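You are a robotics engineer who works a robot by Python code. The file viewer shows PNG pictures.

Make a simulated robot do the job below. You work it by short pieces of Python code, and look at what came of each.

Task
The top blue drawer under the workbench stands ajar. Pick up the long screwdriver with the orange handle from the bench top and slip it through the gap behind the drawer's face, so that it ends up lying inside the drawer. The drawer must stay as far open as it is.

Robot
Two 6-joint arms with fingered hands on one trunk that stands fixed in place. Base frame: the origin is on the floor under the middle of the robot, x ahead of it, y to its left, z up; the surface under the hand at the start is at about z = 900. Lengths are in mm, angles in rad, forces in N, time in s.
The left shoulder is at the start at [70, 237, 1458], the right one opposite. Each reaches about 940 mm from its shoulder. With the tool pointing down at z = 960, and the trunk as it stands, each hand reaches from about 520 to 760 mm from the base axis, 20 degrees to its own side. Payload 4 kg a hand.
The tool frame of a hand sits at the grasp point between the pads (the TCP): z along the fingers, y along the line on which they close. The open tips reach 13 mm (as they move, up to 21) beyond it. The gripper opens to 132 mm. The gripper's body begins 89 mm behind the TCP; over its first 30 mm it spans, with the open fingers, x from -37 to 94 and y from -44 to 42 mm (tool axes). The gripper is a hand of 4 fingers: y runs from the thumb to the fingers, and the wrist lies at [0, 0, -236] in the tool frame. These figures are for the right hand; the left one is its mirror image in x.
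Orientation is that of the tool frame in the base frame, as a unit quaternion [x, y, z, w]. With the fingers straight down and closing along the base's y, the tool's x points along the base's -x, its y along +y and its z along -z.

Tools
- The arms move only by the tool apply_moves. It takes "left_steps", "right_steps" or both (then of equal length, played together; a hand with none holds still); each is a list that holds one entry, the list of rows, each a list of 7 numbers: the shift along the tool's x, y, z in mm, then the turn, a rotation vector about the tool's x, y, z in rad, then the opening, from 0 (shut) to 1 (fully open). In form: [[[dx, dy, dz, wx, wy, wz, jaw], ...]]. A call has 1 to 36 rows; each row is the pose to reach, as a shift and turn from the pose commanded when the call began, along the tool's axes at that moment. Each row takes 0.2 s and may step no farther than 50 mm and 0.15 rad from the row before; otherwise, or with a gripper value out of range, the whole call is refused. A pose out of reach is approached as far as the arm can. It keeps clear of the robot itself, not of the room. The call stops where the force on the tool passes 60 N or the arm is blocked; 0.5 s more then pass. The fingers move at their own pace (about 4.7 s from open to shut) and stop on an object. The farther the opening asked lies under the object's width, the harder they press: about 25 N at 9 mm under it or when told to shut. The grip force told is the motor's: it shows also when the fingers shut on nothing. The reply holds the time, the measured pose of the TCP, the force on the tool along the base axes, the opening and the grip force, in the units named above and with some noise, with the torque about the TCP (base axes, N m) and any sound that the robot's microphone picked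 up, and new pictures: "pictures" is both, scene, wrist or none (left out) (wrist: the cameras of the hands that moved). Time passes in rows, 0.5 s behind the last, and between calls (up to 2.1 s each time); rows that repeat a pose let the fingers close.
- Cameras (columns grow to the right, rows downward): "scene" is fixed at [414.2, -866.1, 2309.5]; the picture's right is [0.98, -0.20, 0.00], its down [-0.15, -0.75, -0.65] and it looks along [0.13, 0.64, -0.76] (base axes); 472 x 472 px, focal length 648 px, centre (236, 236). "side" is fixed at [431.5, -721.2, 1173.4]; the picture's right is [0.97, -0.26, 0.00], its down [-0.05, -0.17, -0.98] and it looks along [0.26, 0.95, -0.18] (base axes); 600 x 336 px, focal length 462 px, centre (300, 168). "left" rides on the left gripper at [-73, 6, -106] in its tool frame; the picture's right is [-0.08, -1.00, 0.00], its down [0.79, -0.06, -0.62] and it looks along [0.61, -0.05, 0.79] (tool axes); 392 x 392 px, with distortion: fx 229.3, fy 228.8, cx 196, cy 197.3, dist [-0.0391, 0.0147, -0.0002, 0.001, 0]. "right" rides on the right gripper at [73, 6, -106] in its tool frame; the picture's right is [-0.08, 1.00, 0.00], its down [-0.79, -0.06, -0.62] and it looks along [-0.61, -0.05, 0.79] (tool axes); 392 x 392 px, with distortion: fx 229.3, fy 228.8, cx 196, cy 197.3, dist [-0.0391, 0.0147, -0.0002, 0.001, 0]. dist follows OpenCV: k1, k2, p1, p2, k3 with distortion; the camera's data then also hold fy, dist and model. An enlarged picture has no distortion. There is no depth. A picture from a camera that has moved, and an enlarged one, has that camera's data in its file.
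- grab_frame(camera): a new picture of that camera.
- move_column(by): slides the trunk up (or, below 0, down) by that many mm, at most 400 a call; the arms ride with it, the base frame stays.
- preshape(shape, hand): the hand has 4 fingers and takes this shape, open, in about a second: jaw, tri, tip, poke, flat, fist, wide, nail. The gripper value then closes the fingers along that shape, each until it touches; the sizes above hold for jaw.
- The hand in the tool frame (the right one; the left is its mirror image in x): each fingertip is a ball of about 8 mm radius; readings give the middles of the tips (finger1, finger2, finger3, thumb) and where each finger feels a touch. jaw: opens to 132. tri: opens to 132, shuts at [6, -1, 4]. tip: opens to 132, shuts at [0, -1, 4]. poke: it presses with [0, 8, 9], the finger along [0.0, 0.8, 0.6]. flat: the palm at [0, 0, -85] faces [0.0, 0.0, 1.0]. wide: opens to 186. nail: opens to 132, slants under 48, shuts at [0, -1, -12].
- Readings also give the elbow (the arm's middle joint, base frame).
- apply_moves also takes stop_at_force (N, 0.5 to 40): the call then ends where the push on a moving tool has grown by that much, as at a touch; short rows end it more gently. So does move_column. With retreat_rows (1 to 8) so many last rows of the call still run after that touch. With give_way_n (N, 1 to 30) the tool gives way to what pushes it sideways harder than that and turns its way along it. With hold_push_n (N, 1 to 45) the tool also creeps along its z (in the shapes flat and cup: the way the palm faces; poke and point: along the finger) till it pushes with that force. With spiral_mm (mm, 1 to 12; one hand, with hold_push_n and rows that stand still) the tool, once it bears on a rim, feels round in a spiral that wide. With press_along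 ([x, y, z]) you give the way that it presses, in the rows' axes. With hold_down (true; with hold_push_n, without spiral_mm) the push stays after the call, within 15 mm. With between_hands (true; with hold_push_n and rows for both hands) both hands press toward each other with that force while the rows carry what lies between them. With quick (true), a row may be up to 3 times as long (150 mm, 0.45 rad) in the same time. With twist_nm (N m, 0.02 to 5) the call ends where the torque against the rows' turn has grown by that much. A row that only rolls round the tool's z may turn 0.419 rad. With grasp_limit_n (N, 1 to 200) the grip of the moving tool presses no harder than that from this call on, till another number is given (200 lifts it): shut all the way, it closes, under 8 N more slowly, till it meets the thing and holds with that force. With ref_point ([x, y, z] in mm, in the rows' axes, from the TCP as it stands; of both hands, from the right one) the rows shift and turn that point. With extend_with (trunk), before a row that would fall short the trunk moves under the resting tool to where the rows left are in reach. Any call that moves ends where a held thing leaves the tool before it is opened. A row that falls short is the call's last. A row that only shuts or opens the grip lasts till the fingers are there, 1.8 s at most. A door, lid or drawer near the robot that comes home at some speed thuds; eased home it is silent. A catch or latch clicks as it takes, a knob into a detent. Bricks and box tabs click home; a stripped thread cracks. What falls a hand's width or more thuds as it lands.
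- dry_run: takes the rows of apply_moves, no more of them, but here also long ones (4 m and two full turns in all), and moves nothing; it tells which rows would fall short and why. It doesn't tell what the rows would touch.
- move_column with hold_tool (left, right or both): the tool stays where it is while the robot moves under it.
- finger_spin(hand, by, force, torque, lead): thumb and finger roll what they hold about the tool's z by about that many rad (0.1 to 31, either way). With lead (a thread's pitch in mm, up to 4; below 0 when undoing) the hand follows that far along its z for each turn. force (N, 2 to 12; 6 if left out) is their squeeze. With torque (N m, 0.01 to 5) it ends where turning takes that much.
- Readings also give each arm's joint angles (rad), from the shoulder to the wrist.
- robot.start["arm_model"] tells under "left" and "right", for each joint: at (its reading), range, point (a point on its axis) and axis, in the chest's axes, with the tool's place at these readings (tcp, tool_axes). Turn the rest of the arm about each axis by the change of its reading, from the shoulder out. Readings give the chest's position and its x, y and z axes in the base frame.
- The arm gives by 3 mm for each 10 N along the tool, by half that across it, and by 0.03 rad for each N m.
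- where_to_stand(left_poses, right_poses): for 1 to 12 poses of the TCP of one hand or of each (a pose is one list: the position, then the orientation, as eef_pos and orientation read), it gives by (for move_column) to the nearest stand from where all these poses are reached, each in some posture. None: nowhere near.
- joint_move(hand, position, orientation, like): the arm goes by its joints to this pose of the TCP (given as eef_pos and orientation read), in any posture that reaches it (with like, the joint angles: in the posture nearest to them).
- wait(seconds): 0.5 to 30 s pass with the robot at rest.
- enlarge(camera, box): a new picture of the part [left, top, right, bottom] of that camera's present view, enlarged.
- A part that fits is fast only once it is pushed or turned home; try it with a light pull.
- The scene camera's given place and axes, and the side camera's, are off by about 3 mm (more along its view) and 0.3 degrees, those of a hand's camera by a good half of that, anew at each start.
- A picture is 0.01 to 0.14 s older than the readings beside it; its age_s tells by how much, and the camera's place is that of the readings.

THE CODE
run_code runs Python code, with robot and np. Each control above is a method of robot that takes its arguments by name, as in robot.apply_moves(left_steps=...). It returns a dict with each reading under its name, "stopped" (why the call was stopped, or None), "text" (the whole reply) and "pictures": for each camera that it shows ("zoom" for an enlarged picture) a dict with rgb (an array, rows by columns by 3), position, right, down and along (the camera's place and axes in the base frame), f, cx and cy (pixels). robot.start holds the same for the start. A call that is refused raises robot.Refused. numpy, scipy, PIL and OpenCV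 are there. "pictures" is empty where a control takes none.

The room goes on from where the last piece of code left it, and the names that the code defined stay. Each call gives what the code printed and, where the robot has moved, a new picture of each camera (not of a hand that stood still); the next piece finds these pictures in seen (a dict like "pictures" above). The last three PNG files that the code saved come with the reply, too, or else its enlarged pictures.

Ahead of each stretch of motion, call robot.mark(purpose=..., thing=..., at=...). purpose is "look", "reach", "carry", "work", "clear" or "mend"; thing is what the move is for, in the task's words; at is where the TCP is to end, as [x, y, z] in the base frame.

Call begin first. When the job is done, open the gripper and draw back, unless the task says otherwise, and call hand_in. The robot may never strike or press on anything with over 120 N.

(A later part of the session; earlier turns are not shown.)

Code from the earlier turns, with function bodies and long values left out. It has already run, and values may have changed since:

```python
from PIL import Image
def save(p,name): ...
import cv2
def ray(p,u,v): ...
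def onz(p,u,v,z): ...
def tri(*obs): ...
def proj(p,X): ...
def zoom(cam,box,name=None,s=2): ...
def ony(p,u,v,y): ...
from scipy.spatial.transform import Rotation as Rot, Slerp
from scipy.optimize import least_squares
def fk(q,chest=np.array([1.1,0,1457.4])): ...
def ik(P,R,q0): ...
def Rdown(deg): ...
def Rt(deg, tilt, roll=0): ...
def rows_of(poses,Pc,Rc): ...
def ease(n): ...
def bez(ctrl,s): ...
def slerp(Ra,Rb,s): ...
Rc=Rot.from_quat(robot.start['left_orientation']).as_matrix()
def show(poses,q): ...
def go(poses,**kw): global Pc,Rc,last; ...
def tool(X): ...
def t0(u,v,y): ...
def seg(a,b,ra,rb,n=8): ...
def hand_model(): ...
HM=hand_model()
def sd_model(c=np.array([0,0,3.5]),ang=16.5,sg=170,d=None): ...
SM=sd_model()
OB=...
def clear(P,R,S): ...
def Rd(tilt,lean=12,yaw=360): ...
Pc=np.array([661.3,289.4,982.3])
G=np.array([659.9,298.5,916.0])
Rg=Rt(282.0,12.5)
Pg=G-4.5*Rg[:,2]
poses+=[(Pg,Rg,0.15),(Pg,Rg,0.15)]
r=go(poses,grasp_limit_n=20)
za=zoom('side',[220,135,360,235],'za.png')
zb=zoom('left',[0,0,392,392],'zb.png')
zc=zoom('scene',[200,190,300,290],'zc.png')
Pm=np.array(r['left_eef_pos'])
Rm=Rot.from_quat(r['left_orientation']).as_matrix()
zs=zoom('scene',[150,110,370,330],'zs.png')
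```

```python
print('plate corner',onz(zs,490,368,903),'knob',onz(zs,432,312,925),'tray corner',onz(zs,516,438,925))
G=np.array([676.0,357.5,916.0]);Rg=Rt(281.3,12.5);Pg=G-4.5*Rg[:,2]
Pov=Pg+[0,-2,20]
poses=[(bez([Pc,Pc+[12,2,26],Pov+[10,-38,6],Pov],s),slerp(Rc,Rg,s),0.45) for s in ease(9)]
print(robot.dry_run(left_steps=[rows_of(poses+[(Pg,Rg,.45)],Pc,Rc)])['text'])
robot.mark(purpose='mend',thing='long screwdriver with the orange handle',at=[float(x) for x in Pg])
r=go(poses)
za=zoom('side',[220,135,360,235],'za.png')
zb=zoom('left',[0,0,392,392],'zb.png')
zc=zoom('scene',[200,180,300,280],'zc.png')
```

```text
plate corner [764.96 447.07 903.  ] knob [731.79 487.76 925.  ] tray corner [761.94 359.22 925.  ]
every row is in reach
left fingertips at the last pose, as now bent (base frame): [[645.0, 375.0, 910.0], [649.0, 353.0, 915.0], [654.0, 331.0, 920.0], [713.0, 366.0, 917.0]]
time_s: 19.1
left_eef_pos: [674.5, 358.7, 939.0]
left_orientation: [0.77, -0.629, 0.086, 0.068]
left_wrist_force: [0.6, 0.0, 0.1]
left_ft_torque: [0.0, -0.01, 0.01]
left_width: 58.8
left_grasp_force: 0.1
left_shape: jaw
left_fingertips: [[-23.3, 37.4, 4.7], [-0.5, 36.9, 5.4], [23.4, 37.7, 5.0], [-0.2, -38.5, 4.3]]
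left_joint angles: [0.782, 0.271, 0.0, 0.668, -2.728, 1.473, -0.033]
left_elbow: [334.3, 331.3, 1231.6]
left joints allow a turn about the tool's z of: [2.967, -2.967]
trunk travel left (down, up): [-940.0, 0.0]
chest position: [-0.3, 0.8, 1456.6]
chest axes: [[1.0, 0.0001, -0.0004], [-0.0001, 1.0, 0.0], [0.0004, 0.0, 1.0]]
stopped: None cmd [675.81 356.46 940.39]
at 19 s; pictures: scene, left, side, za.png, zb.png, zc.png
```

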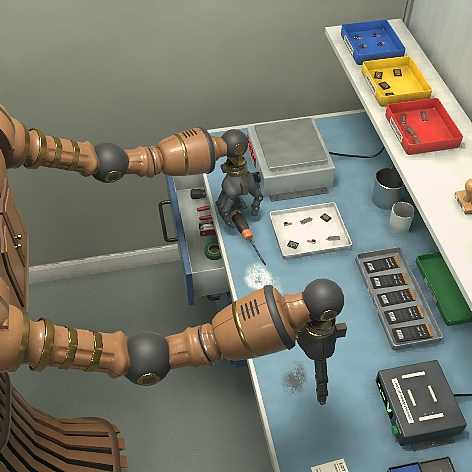

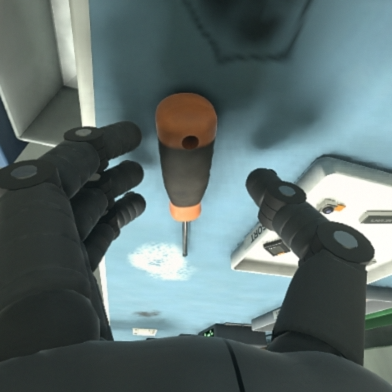

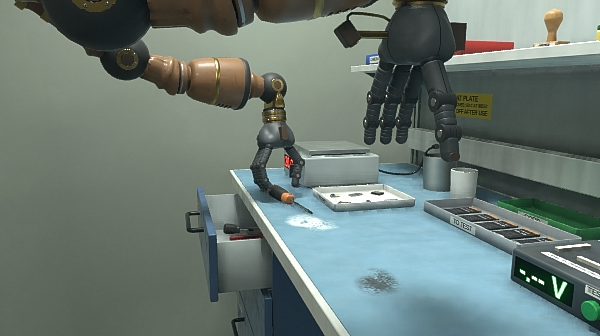

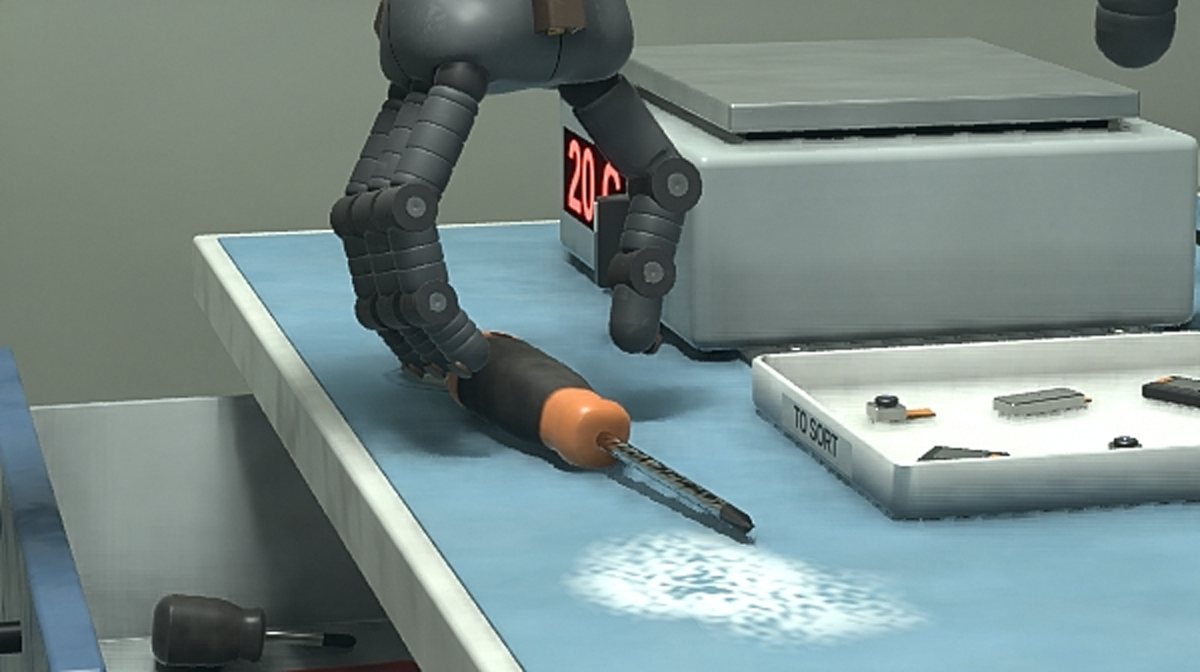

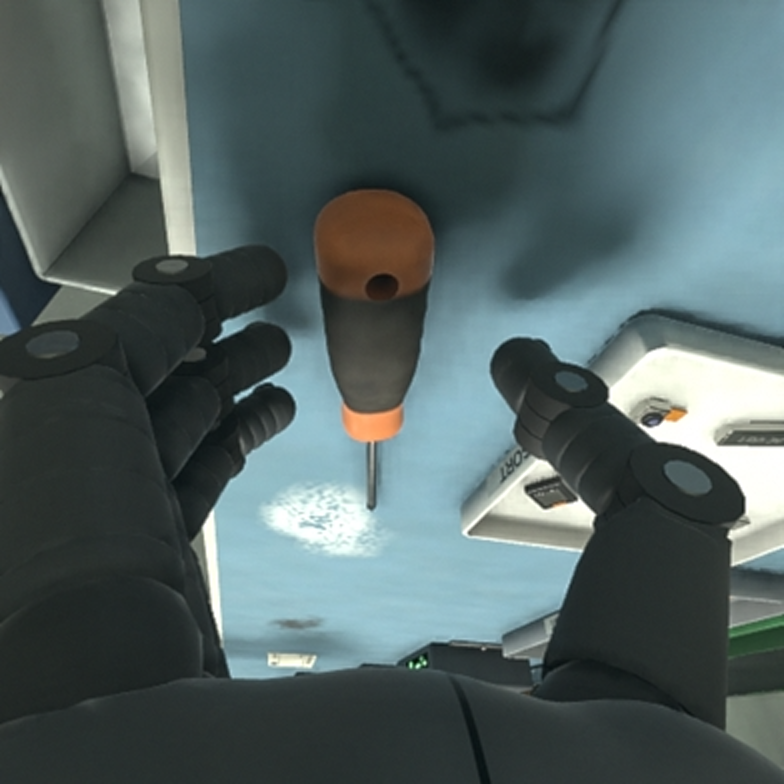

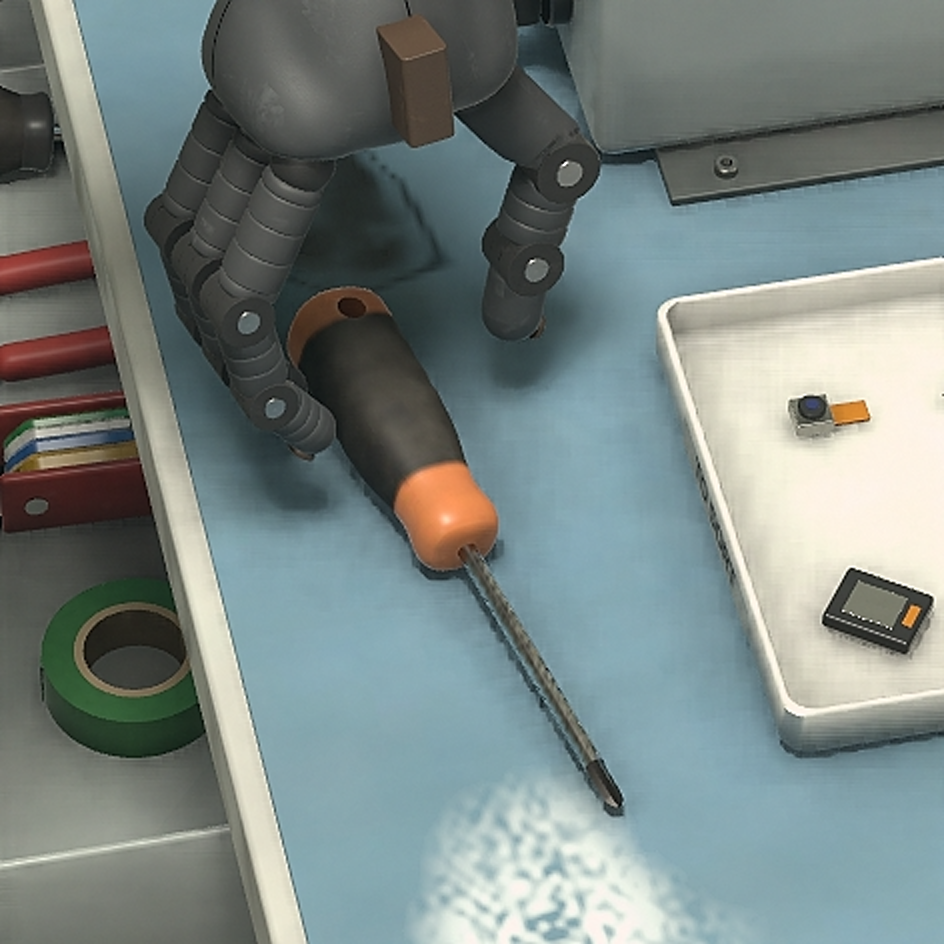

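```python
zb=zoom('left',[0,0,392,392],'zb.png')
pts={n:onz(zb,u,v,zz) for n,(u,v,zz) in dict(L=(314,245,919),R=(435,245,919),L2=(327,345,917),R2=(422,345,917),L3=(343,420,913),R3=(404,420,913),tip=(371,509,905),butt=(374,189,919),edge1=(146,10,900),edge2=(168,240,900)).items()}
for k in pts: print(k,pts[k])
for a,b in (('L','R'),('L2','R2'),('L3','R3')): print((pts[a]+pts[b])/2)
print('tip',tri((za,752,524),(zc,617,806)));print('neck',tri((za,606,442),(zc,468,553)))
print(fk(r['left_joint angles'],np.array(r['chest position']))[0], zb['position']-Rc@np.array([-73,6,-106]),Pc)
```

```text
L [648.31 380.34 919.  ]
R [679.43 389.46 919.  ]
L2 [657.84 342.19 917.  ]
R2 [688.72 351.39 917.  ]
L3 [671.95 295.52 913.  ]
R3 [697.04 303.14 913.  ]
tip [708.01 196.4  905.  ]
butt [660.12 399.59 919.  ]
edge1 [604.43 414.75 900.  ]
edge2 [603.21 356.52 900.  ]
[663.87 384.9  919.  ]
[673.28 346.79 917.  ]
[684.5  299.33 913.  ]
tip (array([706.5, 185.7, 907.1]), [1.3, 1.3])
neck (array([683.6, 284.6, 911.1]), [1.2, 1.2])
[673.73 359.86 938.89] [676.14 359.89 937.71] [675.81 356.46 940.39]
at 19 s; pictures: zb.png
```

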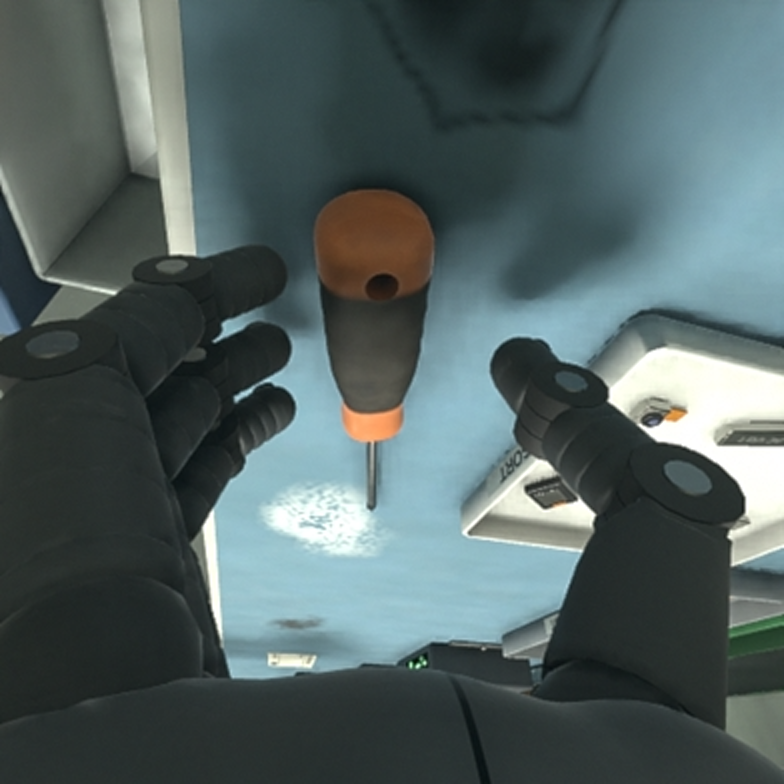

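```python
Pc=np.array([674.6,359.3,938.8])
G=np.array([668.8,359.0,916.2]);Rg=Rt(283.2,12.5);Pg=G-4.5*Rg[:,2]
poses=[(bez([Pc,Pg+[0,0,9],Pg],s),slerp(Rc,Rg,s),0.45-0.07*s) for s in ease(4)]
poses+=[(Pg,Rg,0.15)]
robot.mark(purpose='reach',thing='long screwdriver with the orange handle',at=[float(x) for x in Pg])
r=go(poses)
za=zoom('side',[220,135,360,235],'za.png')
zb=zoom('left',[0,0,392,392],'zb.png')
zc=zoom('scene',[200,180,300,280],'zc.png')
```

```text
time_s: 21.1
left_eef_pos: [668.9, 356.5, 919.3]
left_orientation: [0.779, -0.618, 0.086, 0.068]
left_wrist_force: [0.2, -0.3, -0.5]
left_ft_torque: [0.01, 0.01, -0.02]
left_width: 28.1
left_grasp_force: 19.9
left_shape: jaw
left_fingertips: [[-23.0, 21.4, 4.6], [-0.4, 23.2, 5.9], [22.6, 22.4, 5.0], [-0.5, -20.1, 3.1]]
left_touch: [[-22.8, 15.5, 5.4], [0.3, 18.2, 6.3], [22.0, 15.7, 5.6], [0.1, -14.5, 2.1]]
left_joint angles: [0.763, 0.265, 0.0, 0.651, -2.728, 1.433, -0.014]
left_elbow: [332.9, 331.2, 1228.8]
left joints allow a turn about the tool's z of: [2.967, -2.967]
trunk travel left (down, up): [-940.0, 0.0]
chest position: [-0.2, 0.7, 1456.6]
chest axes: [[1.0, 0.0001, -0.0005], [-0.0001, 1.0, 0.0], [0.0005, 0.0, 1.0]]
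stopped: None cmd [668.58 359.95 920.59]
at 21 s; pictures: scene, left, side, za.png, zb.png, zc.png
```

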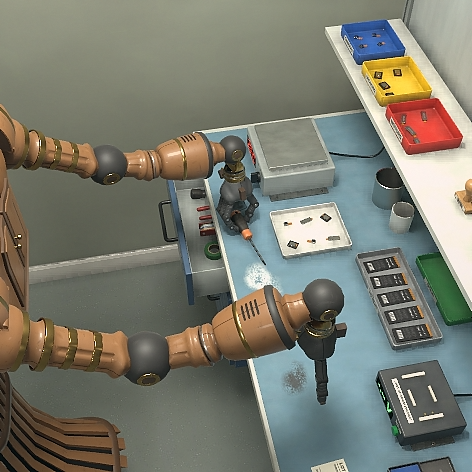

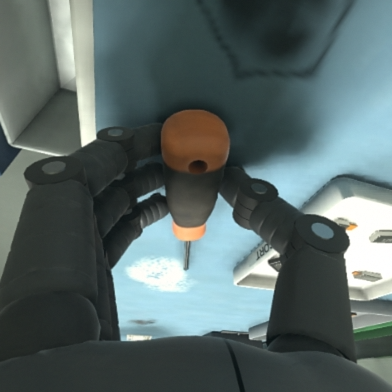

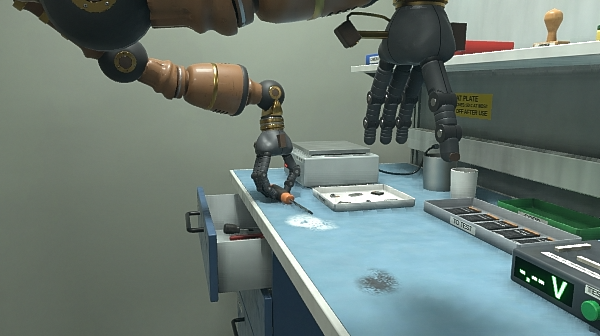

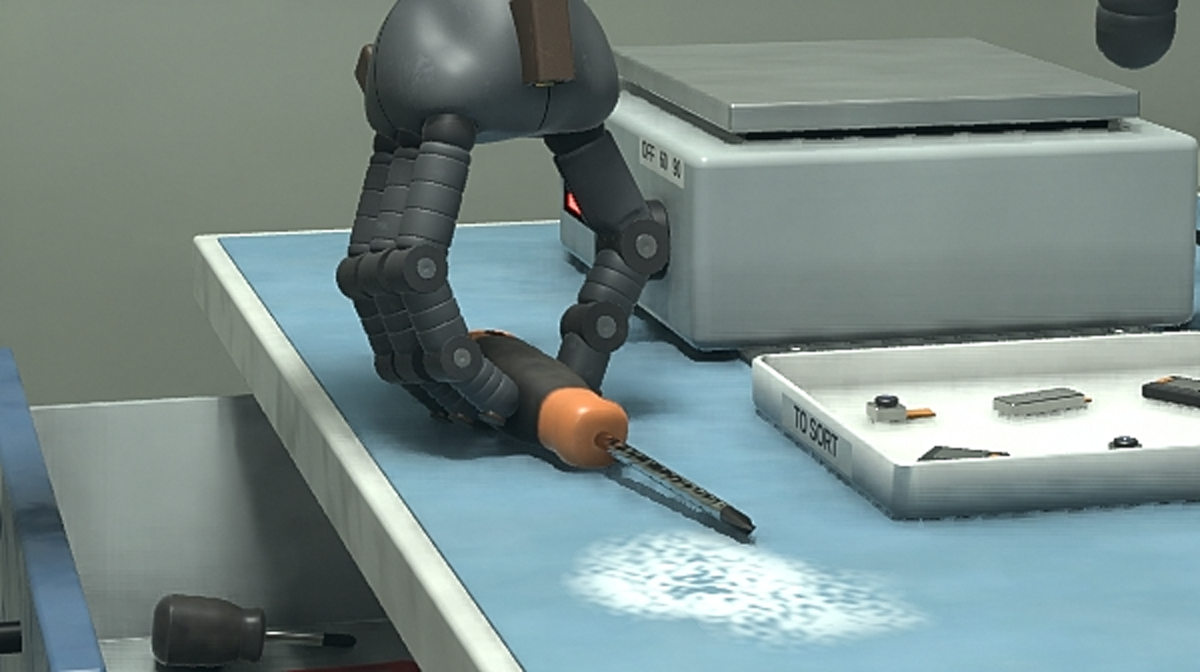

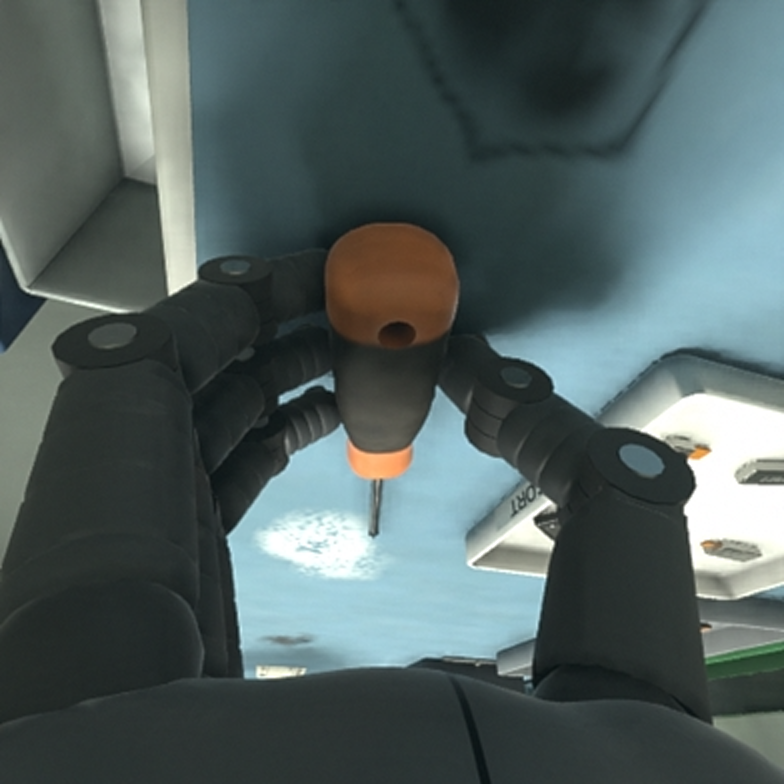

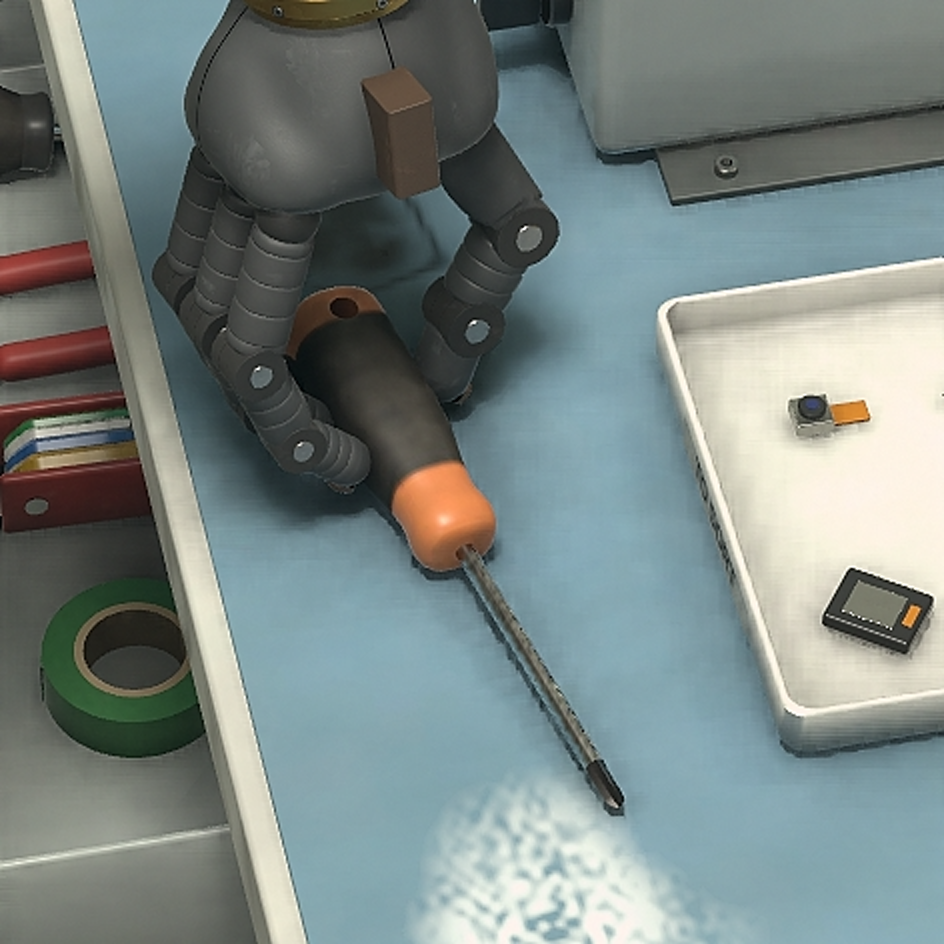

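```python
from scipy.interpolate import PchipInterpolator, CubicSpline
def cam_tcp(p,R): return p['position']-R@np.array([-73,6,-106])
Pcam=cam_tcp(zb,Rc);print(Pcam,fk(r['left_joint angles'],np.array(r['chest position']))[0])
tipT=Rc.T@(onz(zb,374,535,905)-Pcam);print('tip in tool',tipT)
cT=np.array([0,1.5,2.5]);dT=(tipT-cT)/np.linalg.norm(tipT-cT);sg=np.linalg.norm(tipT-cT);print(sg,np.degrees(np.arcsin(dT[2])))
SM=sd_model(cT,sg=sg,d=dT)
Pc=np.array([668.8,358.2,919.8])
def pose6(v): return np.array(v[:3]),Rot.from_rotvec([-np.radians(v[5]),0,0]).as_matrix()@Rot.from_rotvec([0,-np.radians(v[4]),0]).as_matrix()@Rdown(v[3])
s0=least_squares(lambda a:Rot.from_matrix(pose6(np.r_[Pc,a])[1]@Rc.T).as_rotvec(),[283,0,12]).x;print(s0)
def check(vs,q):
    for i,v in enumerate(vs):
        P,R=pose6(v);q,e=ik(P,R,q);h=clear(P,R,HM);s=clear(P,R,SM);kh=min(h,key=h.get)
        print(i+1,np.round(v).astype(int),'tip',(P+R@tipT).round().astype(int),'hand',kh,round(h[kh]),'sd',{k:round(x) for k,x in s.items() if x<40},'q5,6',q[4:6])
def path(W,n,T=None):
    W=np.array(W,float)
    if T is None:
        d=np.linalg.norm(np.diff(W,axis=0)*[1,1,1,2.5,2.5,2.5],axis=1);T=np.r_[0,np.cumsum(d)]/d.sum()
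    return PchipInterpolator(T,W)(ease(n))
v0=np.r_[Pc,s0]
W1=[v0,[655,358,948,285,2,12],[560,355,965,305,-1,12],[455,345,955,340,-5,12],[432,338,935,360,-7,12]]
V1=path(W1,20);check(V1,r['left_joint angles'])
W2=[W1[-1],[480,338,908,360,-10,12],[530,338,887,360,-15,12],[552,338,862,360,-7,12],[557,338,825,360,3,12],[563,338,791,360,11.5,12]]
V2=path(W2,22);check(V2,[.2,.3,0,1.6,-2.6,1.9,1.3])
```

```text
[671.25 358.05 920.11] [668.49 357.35 921.27]
tip in tool [156.29   0.41  50.13]
163.38685825995339 16.94792850232906
[282.9    2.83  12.18]
1 [668 358 922 283   3  12] tip [705 199 907] hand bench 4 sd {'bench': 1, 'rail': 35} q5,6 [-2.73  1.44]
2 [666 358 929 283   3  12] tip [704 199 913] hand bench 11 sd {'bench': 7} q5,6 [-2.72  1.47]
3 [662 358 939 284   2  12] tip [701 200 923] hand bench 22 sd {'bench': 18} q5,6 [-2.72  1.52]
4 [655 358 948 285   2  12] tip [697 200 932] hand bench 31 sd {'bench': 26} q5,6 [-2.71  1.57]
5 [644 358 953 287   2  12] tip [690 201 936] hand bench 36 sd {'bench': 31} q5,6 [-2.69  1.62]
6 [627 357 958 290   1  12] tip [681 203 940] hand bench 42 sd {'bench': 35} q5,6 [-2.67  1.67]
7 [606 357 962 295   0  12] tip [670 207 942] hand bench 47 sd {'bench': 39} q5,6 [-2.64  1.72]
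8 [582 356 964 300   0  12] tip [659 212 943] hand bench 49 sd {} q5,6 [-2.61  1.76]
9 [559 355 965 305  -1  12] tip [648 219 941] hand bench 51 sd {'bench': 38} q5,6 [-2.58  1.79]
10 [536 354 965 311  -2  12] tip [637 227 937] hand bench 61 sd {'bench': 34} q5,6 [-2.54  1.81]
11 [514 352 963 317  -3  12] tip [626 237 931] hand bench 77 sd {'bench': 29} q5,6 [-2.51  1.83]
12 [493 350 961 324  -3  12] tip [616 248 925] hand face 82 sd {'bench': 22} q5,6 [-2.49  1.84]
13 [475 348 959 331  -4  12] tip [607 260 917] hand face 80 sd {'bench': 15} q5,6 [-2.46  1.84]
14 [461 346 956 337  -5  12] tip [600 273 909] hand face 79 sd {'bench': 7} q5,6 [-2.45  1.85]
15 [450 344 953 343  -5  12] tip [594 286 900] hand face 79 sd {'bench': 5} q5,6 [-2.44  1.85]
16 [443 342 948 349  -6  12] tip [590 298 890] hand face 79 sd {'bench': 10} q5,6 [-2.45  1.85]
17 [438 340 943 353  -6  12] tip [586 308 881] hand face 78 sd {'bench': 13} q5,6 [-2.45  1.85]
18 [434 339 938 357  -7  12] tip [584 317 874] hand face 76 sd {'face': 38, 'bench': 16} q5,6 [-2.46  1.84]
19 [433 338 936 359  -7  12] tip [582 322 869] hand face 73 sd {'face': 34, 'bench': 18} q5,6 [-2.47  1.84]
20 [432 338 935 360  -7  12] tip [581 323 868] hand face 73 sd {'face': 32, 'bench': 19} q5,6 [-2.47  1.84]
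1 [433 338 934 360  -7  12] tip [582 323 867] hand face 72 sd {'face': 32, 'bench': 18} q5,6 [-2.47  1.84]
2 [436 338 932 360  -7  12] tip [585 323 865] hand face 69 sd {'face': 31, 'bench': 15} q5,6 [-2.48  1.84]
3 [441 338 929 360  -7  12] tip [590 323 861] hand face 64 sd {'face': 30, 'bench': 11} q5,6 [-2.49  1.84]
4 [448 338 925 360  -8  12] tip [596 323 856] hand face 57 sd {'face': 26, 'bench': 8, 'rail': 39} q5,6 [-2.51  1.84]
5 [457 338 920 360  -8  12] tip [604 323 850] hand face 50 sd {'face': 21, 'bench': 10, 'rail': 31} q5,6 [-2.54  1.84]
6 [467 338 915 360  -9  12] tip [613 322 842] hand face 41 sd {'face': 15, 'wall': 37, 'bench': 13, 'rail': 21} q5,6 [-2.57  1.84]
7 [479 338 909 360 -10  12] tip [624 322 834] hand face 31 sd {'face': 13, 'wall': 33, 'bench': 15, 'rail': 11} q5,6 [-2.6   1.84]
8 [492 338 903 360 -11  12] tip [636 321 825] hand face 24 sd {'face': 13, 'wall': 32, 'bench': 17, 'rail': 10} q5,6 [-2.64  1.84]
9 [507 338 898 360 -13  12] tip [648 320 815] hand face 18 sd {'face': 13, 'wall': 33, 'bench': 17, 'rail': 12} q5,6 [-2.68  1.83]
10 [522 338 892 360 -15  12] tip [661 319 805] hand face 16 sd {'face': 14, 'wall': 33, 'bench': 17, 'rail': 13} q5,6 [-2.72  1.81]
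11 [535 338 884 360 -15  12] tip [673 319 798] hand face 20 sd {'face': 13, 'wall': 32, 'bench': 10, 'rail': 14} q5,6 [-2.74  1.77]
12 [546 338 873 360 -11  12] tip [690 321 796] hand face 14 sd {'face': 9, 'wall': 28, 'bench': 6, 'rail': 11} q5,6 [-2.73  1.69]
13 [552 338 861 360  -7  12] tip [701 323 795] hand bench 11 sd {'face': 2, 'wall': 18, 'bench': 11, 'rail': 12} q5,6 [-2.71  1.61]
14 [554 338 849 360  -3  12] tip [707 325 791] hand bench 10 sd {'face': 1, 'wall': 7, 'bench': 19, 'rail': 18} q5,6 [-2.69  1.53]
15 [556 338 837 360   0  12] tip [712 327 788] hand bench 11 sd {'face': 2, 'wall': -1, 'bench': 29, 'rail': 21} q5,6 [-2.68  1.45]
16 [557 338 825 360   3  12] tip [716 329 784] hand bench 12 sd {'face': 3, 'wall': 0, 'bench': 37, 'rail': 26} q5,6 [-2.66  1.38]
17 [559 338 815 360   6  12] tip [719 330 781] hand bench 12 sd {'face': 4, 'wall': 1, 'rail': 30} q5,6 [-2.65  1.32]
18 [560 338 807 360   8  12] tip [722 332 779] hand face 13 sd {'face': 6, 'wall': 3, 'rail': 35} q5,6 [-2.64  1.26]
19 [561 338 800 360   9  12] tip [724 333 776] hand bench 8 sd {'face': 7, 'wall': 4, 'rail': 39} q5,6 [-2.63  1.21]
20 [562 338 795 360  11  12] tip [725 333 775] hand bench 5 sd {'face': 8, 'wall': 5} q5,6 [-2.63  1.18]
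21 [563 338 792 360  11  12] tip [726 334 774] hand bench 6 sd {'face': 8, 'wall': 5} q5,6 [-2.62  1.16]
22 [563 338 791 360  12  12] tip [726 334 774] hand bench 6 sd {'face': 9, 'wall': 6} q5,6 [-2.62  1.15]
at 21 s; pictures: none, as the robot has not moved
```

```python
W1=[v0,[655,358,950,285,2,12],[555,355,970,305,-1,12],[445,345,960,340,-5,12],[428,338,938,360,-7,12]]
V1=path(W1,20)
print([round(min(clear(*pose6(v),SM).values())) for v in V1])
poses=[(*pose6(v),0.15) for v in V1]
d=robot.dry_run(left_steps=[rows_of(poses,Pc,Rc)])['text'];print(d);assert 'every row' in d
robot.mark(purpose='carry',thing='long screwdriver with the orange handle',at=[563.,338.,791.])
r=go(poses)
za=zoom('side',[110,120,330,243],'za.png')
zb=zoom('left',[0,0,392,392],'zb.png')
zc=zoom('scene',[120,170,250,300],'zc.png')
```

```text
[1, 8, 18, 28, 33, 39, 43, 45, 44, 40, 35, 28, 21, 17, 16, 17, 19, 21, 22, 23]
every row is in reach
left fingertips at the last pose, as now bent (base frame): [[404.0, 316.0, 941.0], [427.0, 314.0, 938.0], [450.0, 314.0, 936.0], [427.0, 357.0, 932.0]]
time_s: 25.4
left_eef_pos: [430.2, 336.5, 937.7]
left_orientation: [0.992, -0.006, -0.061, 0.107]
left_wrist_force: [1.0, 0.1, -0.9]
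left_ft_torque: [-0.02, 0.06, -0.02]
left_width: 27.6
left_grasp_force: 20.2
left_shape: jaw
left_fingertips: [[-23.0, 21.4, 4.6], [0.6, 23.3, 4.9], [23.3, 21.4, 5.2], [-0.1, -21.8, 3.6]]
left_touch: [[-23.4, 14.5, 4.8], [0.5, 16.6, 6.0], [22.3, 14.7, 6.6], [-0.1, -14.4, 2.3]]
left_joint angles: [0.045, 0.457, 0.0, 1.716, -2.449, 1.848, 1.676]
left_elbow: [117.1, 393.6, 1134.6]
left joints allow a turn about the tool's z of: [4.538, -1.222]
trunk travel left (down, up): [-940.0, 0.0]
chest position: [-0.3, 1.0, 1456.6]
chest axes: [[1.0, 0.0001, -0.0004], [-0.0001, 1.0, -0.0002], [0.0004, 0.0002, 1.0]]
stopped: None cmd [428. 338. 938.]
at 25 s; pictures: scene, left, side, za.png, zb.png, zc.png
```

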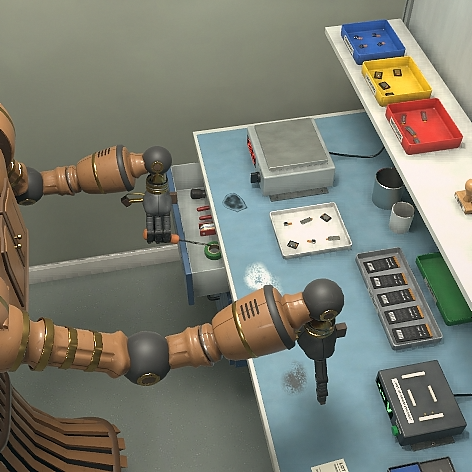

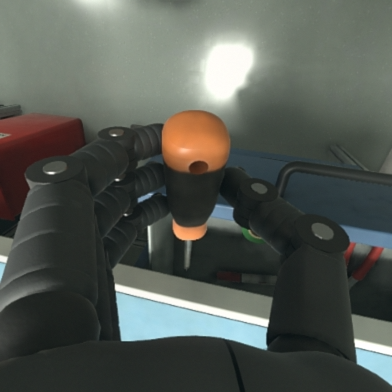

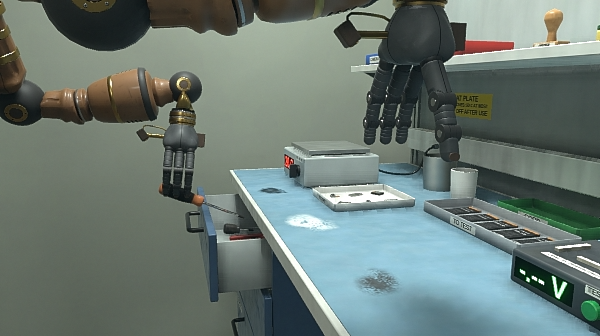

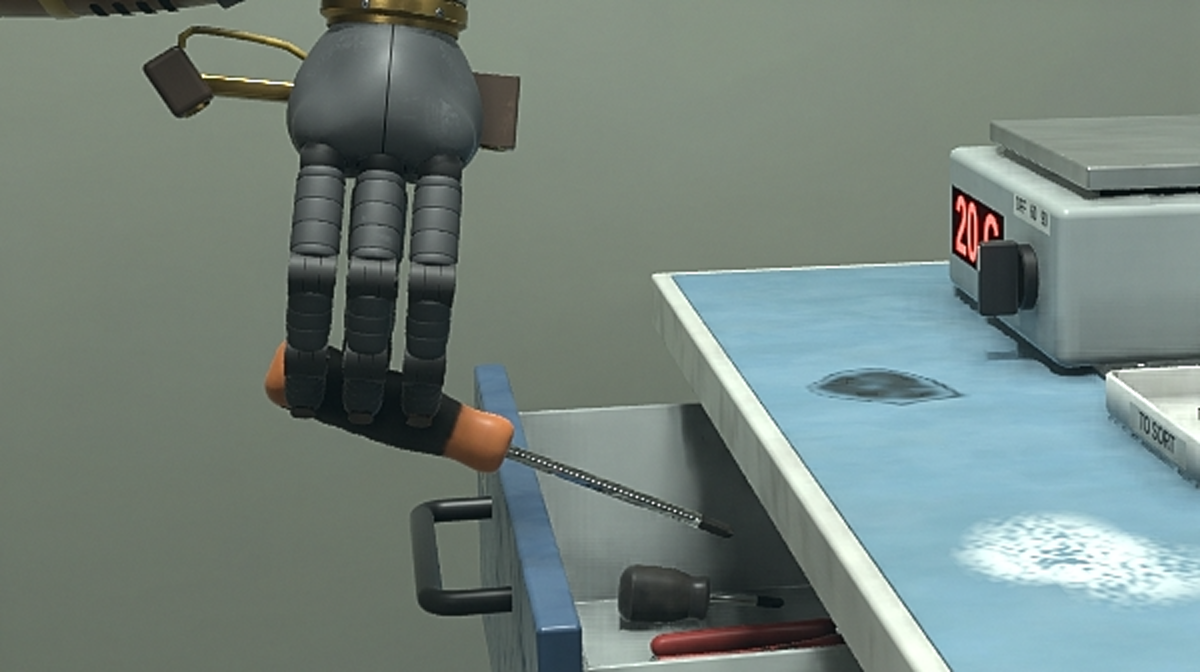

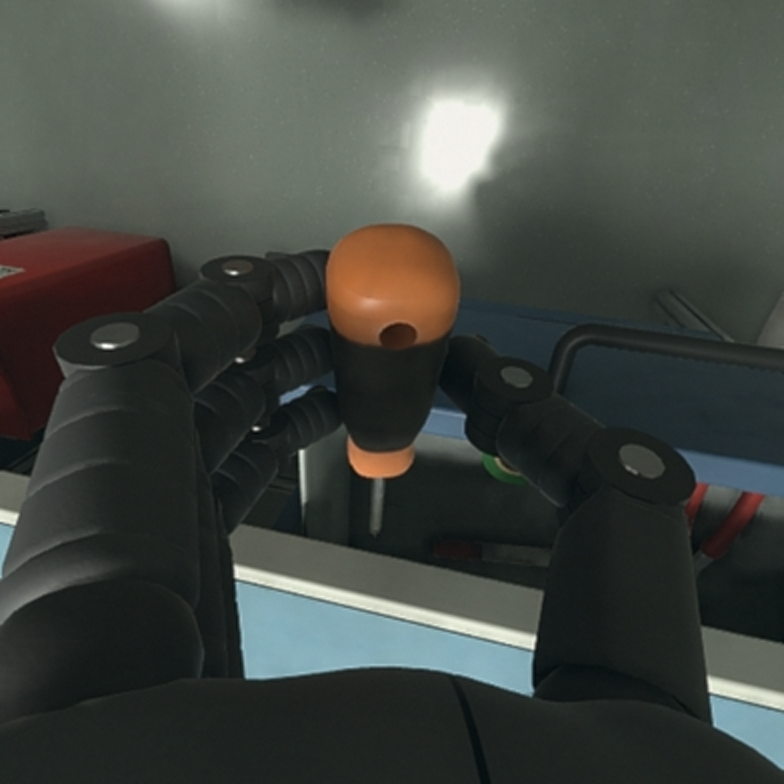

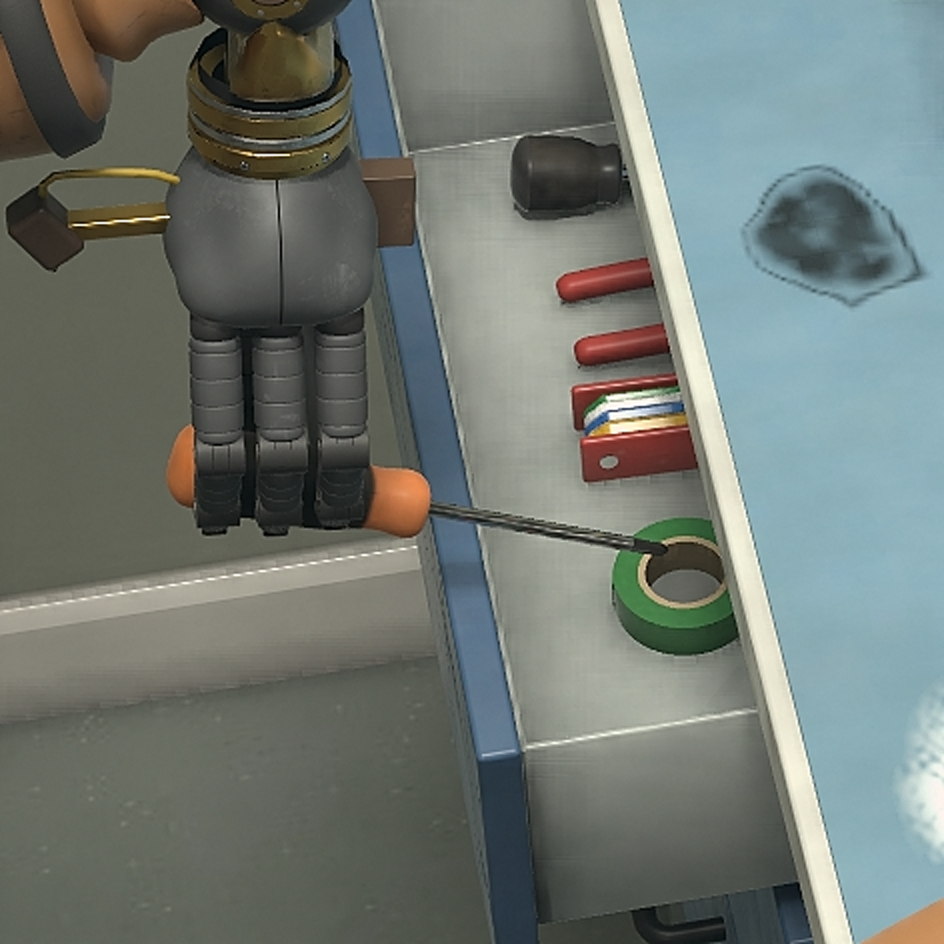

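```python
zi=zoom('left',[125,190,285,310]);im=(255*np.clip(zi['rgb']/255.*1.8,0,1)**0.7).astype(np.uint8).copy()
for y in (262,300,340,380):
    for x in (620,660,700,740,780):
        u,v=proj(zi,[x,y,722]);cv2.circle(im,(int(u),int(v)),2,(255,255,0),-1)
        if y==340: cv2.putText(im,str(x),(int(u)+4,int(v)),0,0.4,(255,255,0))
        if x==620: cv2.putText(im,str(y),(int(u)-10,int(v)-14),0,0.4,(0,255,255))
Image.fromarray(im).save('zi.png')
Pm=np.array(r['left_eef_pos']);Rm=Rot.from_quat(r['left_orientation']).as_matrix()
print(Pm,cam_tcp(zi,Rm),cam_tcp(zb,Rm),fk(r['left_joint angles'],np.array(r['chest position']))[0],np.degrees(Rot.from_matrix(Rm@Rc.T).as_rotvec()))
def ontool(p,u,v,ty):
    o,d=ray(p,u,v);o=Rm.T@(o-Pm);d=Rm.T@d;return (o+d*(ty-o[1])/d[1]).round(1)
print('tip',tri((za,732,534),(zc,669,550)),tool(tri((za,732,534),(zc,669,550))[0]))
for n,(u,v,ty) in dict(tip=(732,534,1),neck=(509,451,1),butt=(265,385,1),butt2=(272,401,1),collar=(490,472,1),belly=(380,440,1),midtip=(362,403,23),box=(516,149,-7),box2=(520,76,-7),palmL=(287,120,0),palmR=(483,125,0),palmL2=(292,145,25),palmR2=(474,155,25),fL=(297,175,35),fR=(461,185,35),pipL=(288,270,50),pipR=(455,280,50),cam=(180,117,6)).items(): print(n,ontool(za,u,v,ty))
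for n,(u,v,ty) in dict(tip=(669,550,1),butt=(167,470,1),midtip=(272,520,23),box=(413,244,7),palmL=(164,235,0),palmR=(378,235,0)).items(): print('scene',n,ontool(zc,u,v,ty))
print('face corner',tri((za,579,628),(zc,520,753)),tri((za,538,630),(zc,478,757)))
for u,v in ((240,567),(530,640)): print('bench top edge',onz(zb,u,v,900))
for u,v in ((240,525),(535,592)): print('bench low edge',onz(zb,u,v,867))
for u,v in ((422,432),(760,490)): print('face back',onz(zb,u,v,861))
```

```text
[430.2 336.5 937.7] [428.97 337.1  938.79] [428.97 337.1  938.79] [428.18 337.95 939.9 ] [-0.31  0.04  0.06]
tip (array([579.4, 312.9, 870.4]), [1.9, 1.9]) [156.7   8.9  52. ]
tip [155.9   1.   52.6]
neck [59.5  1.  22.5]
butt [-40.6   1.    1.1]
butt2 [-37.4   1.    7.5]
collar [52.4  1.  31.7]
belly [ 6.8  1.  20.9]
midtip [-1.6 23.   5.9]
box [  53.4   -7.  -105.5]
box2 [  52.7   -7.  -136.9]
palmL [ -40.5    0.  -108.7]
palmR [  38.6    0.  -113.8]
palmL2 [-36.9  25.  -96.4]
palmR2 [ 35.1  25.  -98.6]
fL [-33.7  35.  -83.7]
fR [ 30.5  35.  -85.1]
pipL [-33.7  50.  -44.8]
pipR [ 30.6  50.  -45.7]
cam [ -82.1    6.  -105.5]
scene tip [160.3   1.   58.1]
scene butt [-38.    1.    5.6]
scene midtip [ 0.  23.  15.8]
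scene box [ 53.4   7.  -97.5]
scene palmL [ -38.4    0.  -101.6]
scene palmR [ 41.1   0.  -97.6]
face corner (array([507. , 232. , 860.9]), [1.5, 1.5]) (array([491.2, 233.1, 861.1]), [1.2, 1.2])
bench top edge [595.41 250.98 900.  ]
bench top edge [598.71 417.3  900.  ]
bench low edge [600.88 232.91 867.  ]
bench low edge [601.5  422.78 867.  ]
face back [505.32 342.34 861.  ]
face back [502.96 504.02 861.  ]
at 25 s; pictures: zi.png
```

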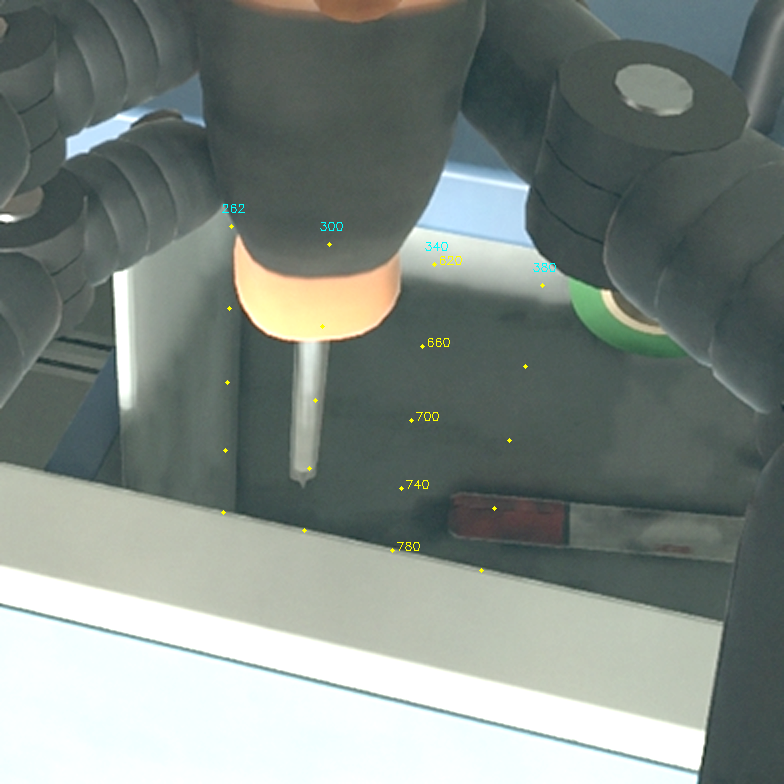

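```python
from scipy.optimize import minimize
cT=np.array([0,1,3.8]);tipT=np.array([157.5,1,52.]);sg=np.linalg.norm(tipT-cT);dT=(tipT-cT)/sg
Ps=lambda s:cT+(sg-s)*dT
SM=np.array(seg(Ps(3),Ps(100),3,3,25)+seg(Ps(112),Ps(130),15,14)+seg(Ps(130),Ps(160),14,17)+seg(Ps(160),Ps(188.5),17,17))
Pc=np.array([429.0,337.2,938.6])
a=np.array([Pc[0],Pc[2],-7]);b=np.array([562.5,791,11.5]);N=18
def vv(p): return np.array([p[0],336,p[1],360,p[2],12])
def cl(p):
    P,R=pose6(vv(p));return np.array(list(clear(P,R,HM).values())+list(clear(P,R,SM).values()))
Wp=np.array([a,[480,908,-10],[530,887,-15],[555,862,-7],[559,825,3],b])
dd=np.r_[0,np.cumsum(np.linalg.norm(np.diff(Wp,axis=0),axis=1))]
X0=PchipInterpolator(dd/dd[-1],Wp)(np.linspace(0,1,N+1))[1:-1]
def res(x):
    X=np.vstack([a,x.reshape(-1,3),b])
    return np.r_[(np.diff(X,2,axis=0)*[1,1,2.5]).ravel()*1.5,(np.diff(X,1,axis=0)*[1,1,2.5]).ravel()*.2,np.concatenate([np.maximum(0,12-cl(p)) for p in X[1:-1]])]
s=least_squares(res,X0.ravel(),max_nfev=60)
X=np.vstack([a,s.x.reshape(-1,3),b])
cs=CubicSpline(np.linspace(0,1,N+1),X)
check([vv(p) for p in X],r['left_joint angles'])
print(robot.dry_run(left_steps=[rows_of([(*pose6(vv(p)),.15) for p in X[1:]],Pc,Rc)])['text'])
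```

```text
1 [429 336 939 360  -7  12] tip [579 320 870] hand face 77 sd {'face': 33, 'bench': 21} q5,6 [-2.46  1.85]
2 [442 336 933 360  -9  12] tip [589 319 859] hand face 66 sd {'face': 30, 'bench': 12} q5,6 [-2.5   1.88]
3 [454 336 927 360 -11  12] tip [599 318 848] hand face 56 sd {'face': 23, 'bench': 13, 'rail': 35} q5,6 [-2.55  1.9 ]
4 [467 336 921 360 -12  12] tip [609 317 838] hand face 47 sd {'face': 16, 'wall': 39, 'bench': 17, 'rail': 25} q5,6 [-2.59  1.91]
5 [479 336 915 360 -14  12] tip [619 317 829] hand face 37 sd {'face': 13, 'wall': 34, 'bench': 19, 'rail': 18} q5,6 [-2.63  1.91]
6 [491 336 909 360 -15  12] tip [629 316 820] hand face 30 sd {'face': 14, 'wall': 31, 'bench': 21, 'rail': 17} q5,6 [-2.66  1.9 ]
7 [502 336 903 360 -16  12] tip [639 316 812] hand face 24 sd {'face': 14, 'wall': 32, 'bench': 22, 'rail': 18} q5,6 [-2.7   1.88]
8 [513 336 897 360 -16  12] tip [650 315 805] hand face 18 sd {'face': 13, 'wall': 32, 'bench': 22, 'rail': 19} q5,6 [-2.72  1.86]
9 [523 336 890 360 -16  12] tip [660 316 799] hand face 16 sd {'face': 13, 'wall': 31, 'bench': 19, 'rail': 18} q5,6 [-2.74  1.82]
10 [533 336 884 360 -15  12] tip [671 316 795] hand face 18 sd {'face': 12, 'wall': 30, 'bench': 12, 'rail': 17} q5,6 [-2.75  1.78]
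11 [541 336 877 360 -14  12] tip [682 317 792] hand face 16 sd {'face': 10, 'wall': 29, 'bench': 9, 'rail': 15} q5,6 [-2.75  1.73]
12 [548 336 870 360 -11  12] tip [692 318 791] hand face 14 sd {'face': 8, 'wall': 25, 'bench': 9, 'rail': 14} q5,6 [-2.74  1.68]
13 [553 336 863 360  -8  12] tip [702 320 792] hand bench 10 sd {'face': 7, 'wall': 20, 'bench': 11, 'rail': 13} q5,6 [-2.72  1.62]
14 [556 336 854 360  -4  12] tip [710 322 792] hand bench 8 sd {'face': 9, 'wall': 14, 'bench': 16, 'rail': 15} q5,6 [-2.7   1.55]
15 [559 336 843 360   0  12] tip [716 324 792] hand bench 8 sd {'face': 11, 'wall': 9, 'bench': 23, 'rail': 15} q5,6 [-2.68  1.48]
16 [560 336 832 360   3  12] tip [720 326 789] hand bench 9 sd {'face': 12, 'wall': 9, 'bench': 32, 'rail': 19} q5,6 [-2.67  1.4 ]
17 [561 336 819 360   6  12] tip [723 328 784] hand bench 10 sd {'face': 13, 'wall': 10, 'rail': 26} q5,6 [-2.65  1.32]
18 [562 336 805 360   9  12] tip [726 329 779] hand bench 12 sd {'face': 14, 'wall': 11, 'rail': 35} q5,6 [-2.64  1.23]
19 [562 336 791 360  12  12] tip [727 331 772] hand bench 6 sd {'face': 15, 'wall': 12} q5,6 [-2.62  1.15]
every row is in reach
left fingertips at the last pose, as now bent (base frame): [[540.0, 313.0, 787.0], [562.0, 312.0, 792.0], [585.0, 315.0, 796.0], [562.0, 357.0, 784.0]]
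at 25 s; pictures: scene, side
```

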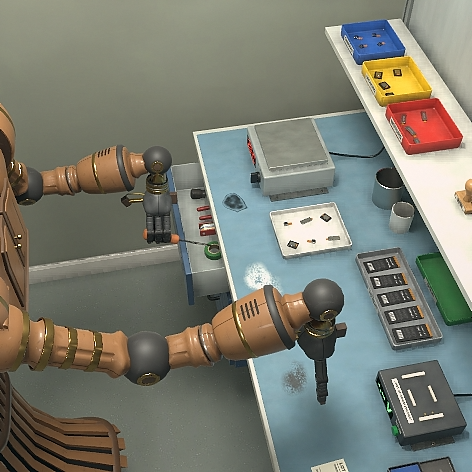

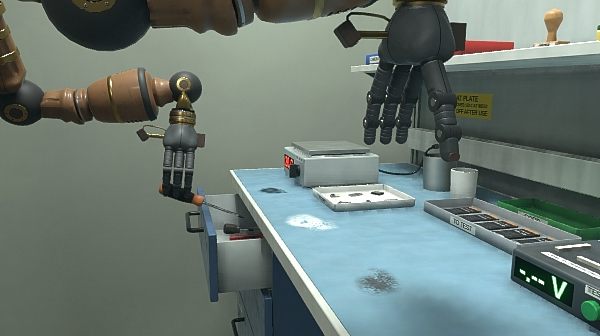

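```python
u1=9/18
poses=[(*pose6(vv(cs(u1*s))),.15) for s in ease(12)]
robot.mark(purpose='carry',thing='long screwdriver with the orange handle',at=[562.5,336.,791.])
r=go(poses)
za=zoom('side',[130,130,330,242],'za.png')
zc=zoom('scene',[140,170,270,300],'zc.png')
Pm=np.array(r['left_eef_pos']);Rm=Rot.from_quat(r['left_orientation']).as_matrix()
def overlay(z,P,R,name):
    im=z['rgb'].copy()
    for t in ([-39.3,1,1],[54.5,-7,-105.5],[-81,6,-105.5],[157.5,1,52],[53.7,1,31.7],[-39.3,0,-108.7]):
        u,v=proj(z,P+R@np.array(t));cv2.circle(im,(int(u),int(v)),3,(255,0,0),-1)
    Image.fromarray(im).save(name)
overlay(za,Pc,Rc,'za.png')
```

```text
time_s: 28.2
left_eef_pos: [531.9, 335.0, 884.2]
left_orientation: [0.986, -0.013, -0.131, 0.101]
left_wrist_force: [0.2, -0.1, -0.8]
left_ft_torque: [0.01, 0.01, 0.0]
left_width: 27.6
left_grasp_force: 19.9
left_shape: jaw
left_fingertips: [[-23.0, 21.4, 4.6], [0.6, 23.3, 4.9], [23.3, 21.4, 5.2], [-0.1, -21.8, 3.6]]
left_touch: [[-22.7, 15.2, 4.9], [-0.2, 17.6, 5.6], [21.9, 14.9, 5.3], [-0.2, -14.5, 2.3]]
left_joint angles: [0.483, 0.258, 0.0, 0.995, -2.749, 1.785, 1.415]
left_elbow: [258.3, 325.9, 1164.4]
left joints allow a turn about the tool's z of: [4.363, -1.571]
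trunk travel left (down, up): [-940.0, 0.0]
chest position: [-0.2, 0.7, 1456.6]
chest axes: [[1.0, 0.0001, -0.0005], [-0.0001, 1.0, 0.0], [0.0005, 0.0, 1.0]]
stopped: None cmd [532.51 336.   883.96]
at 28 s; pictures: scene, left, side, zc.png, za.png
```

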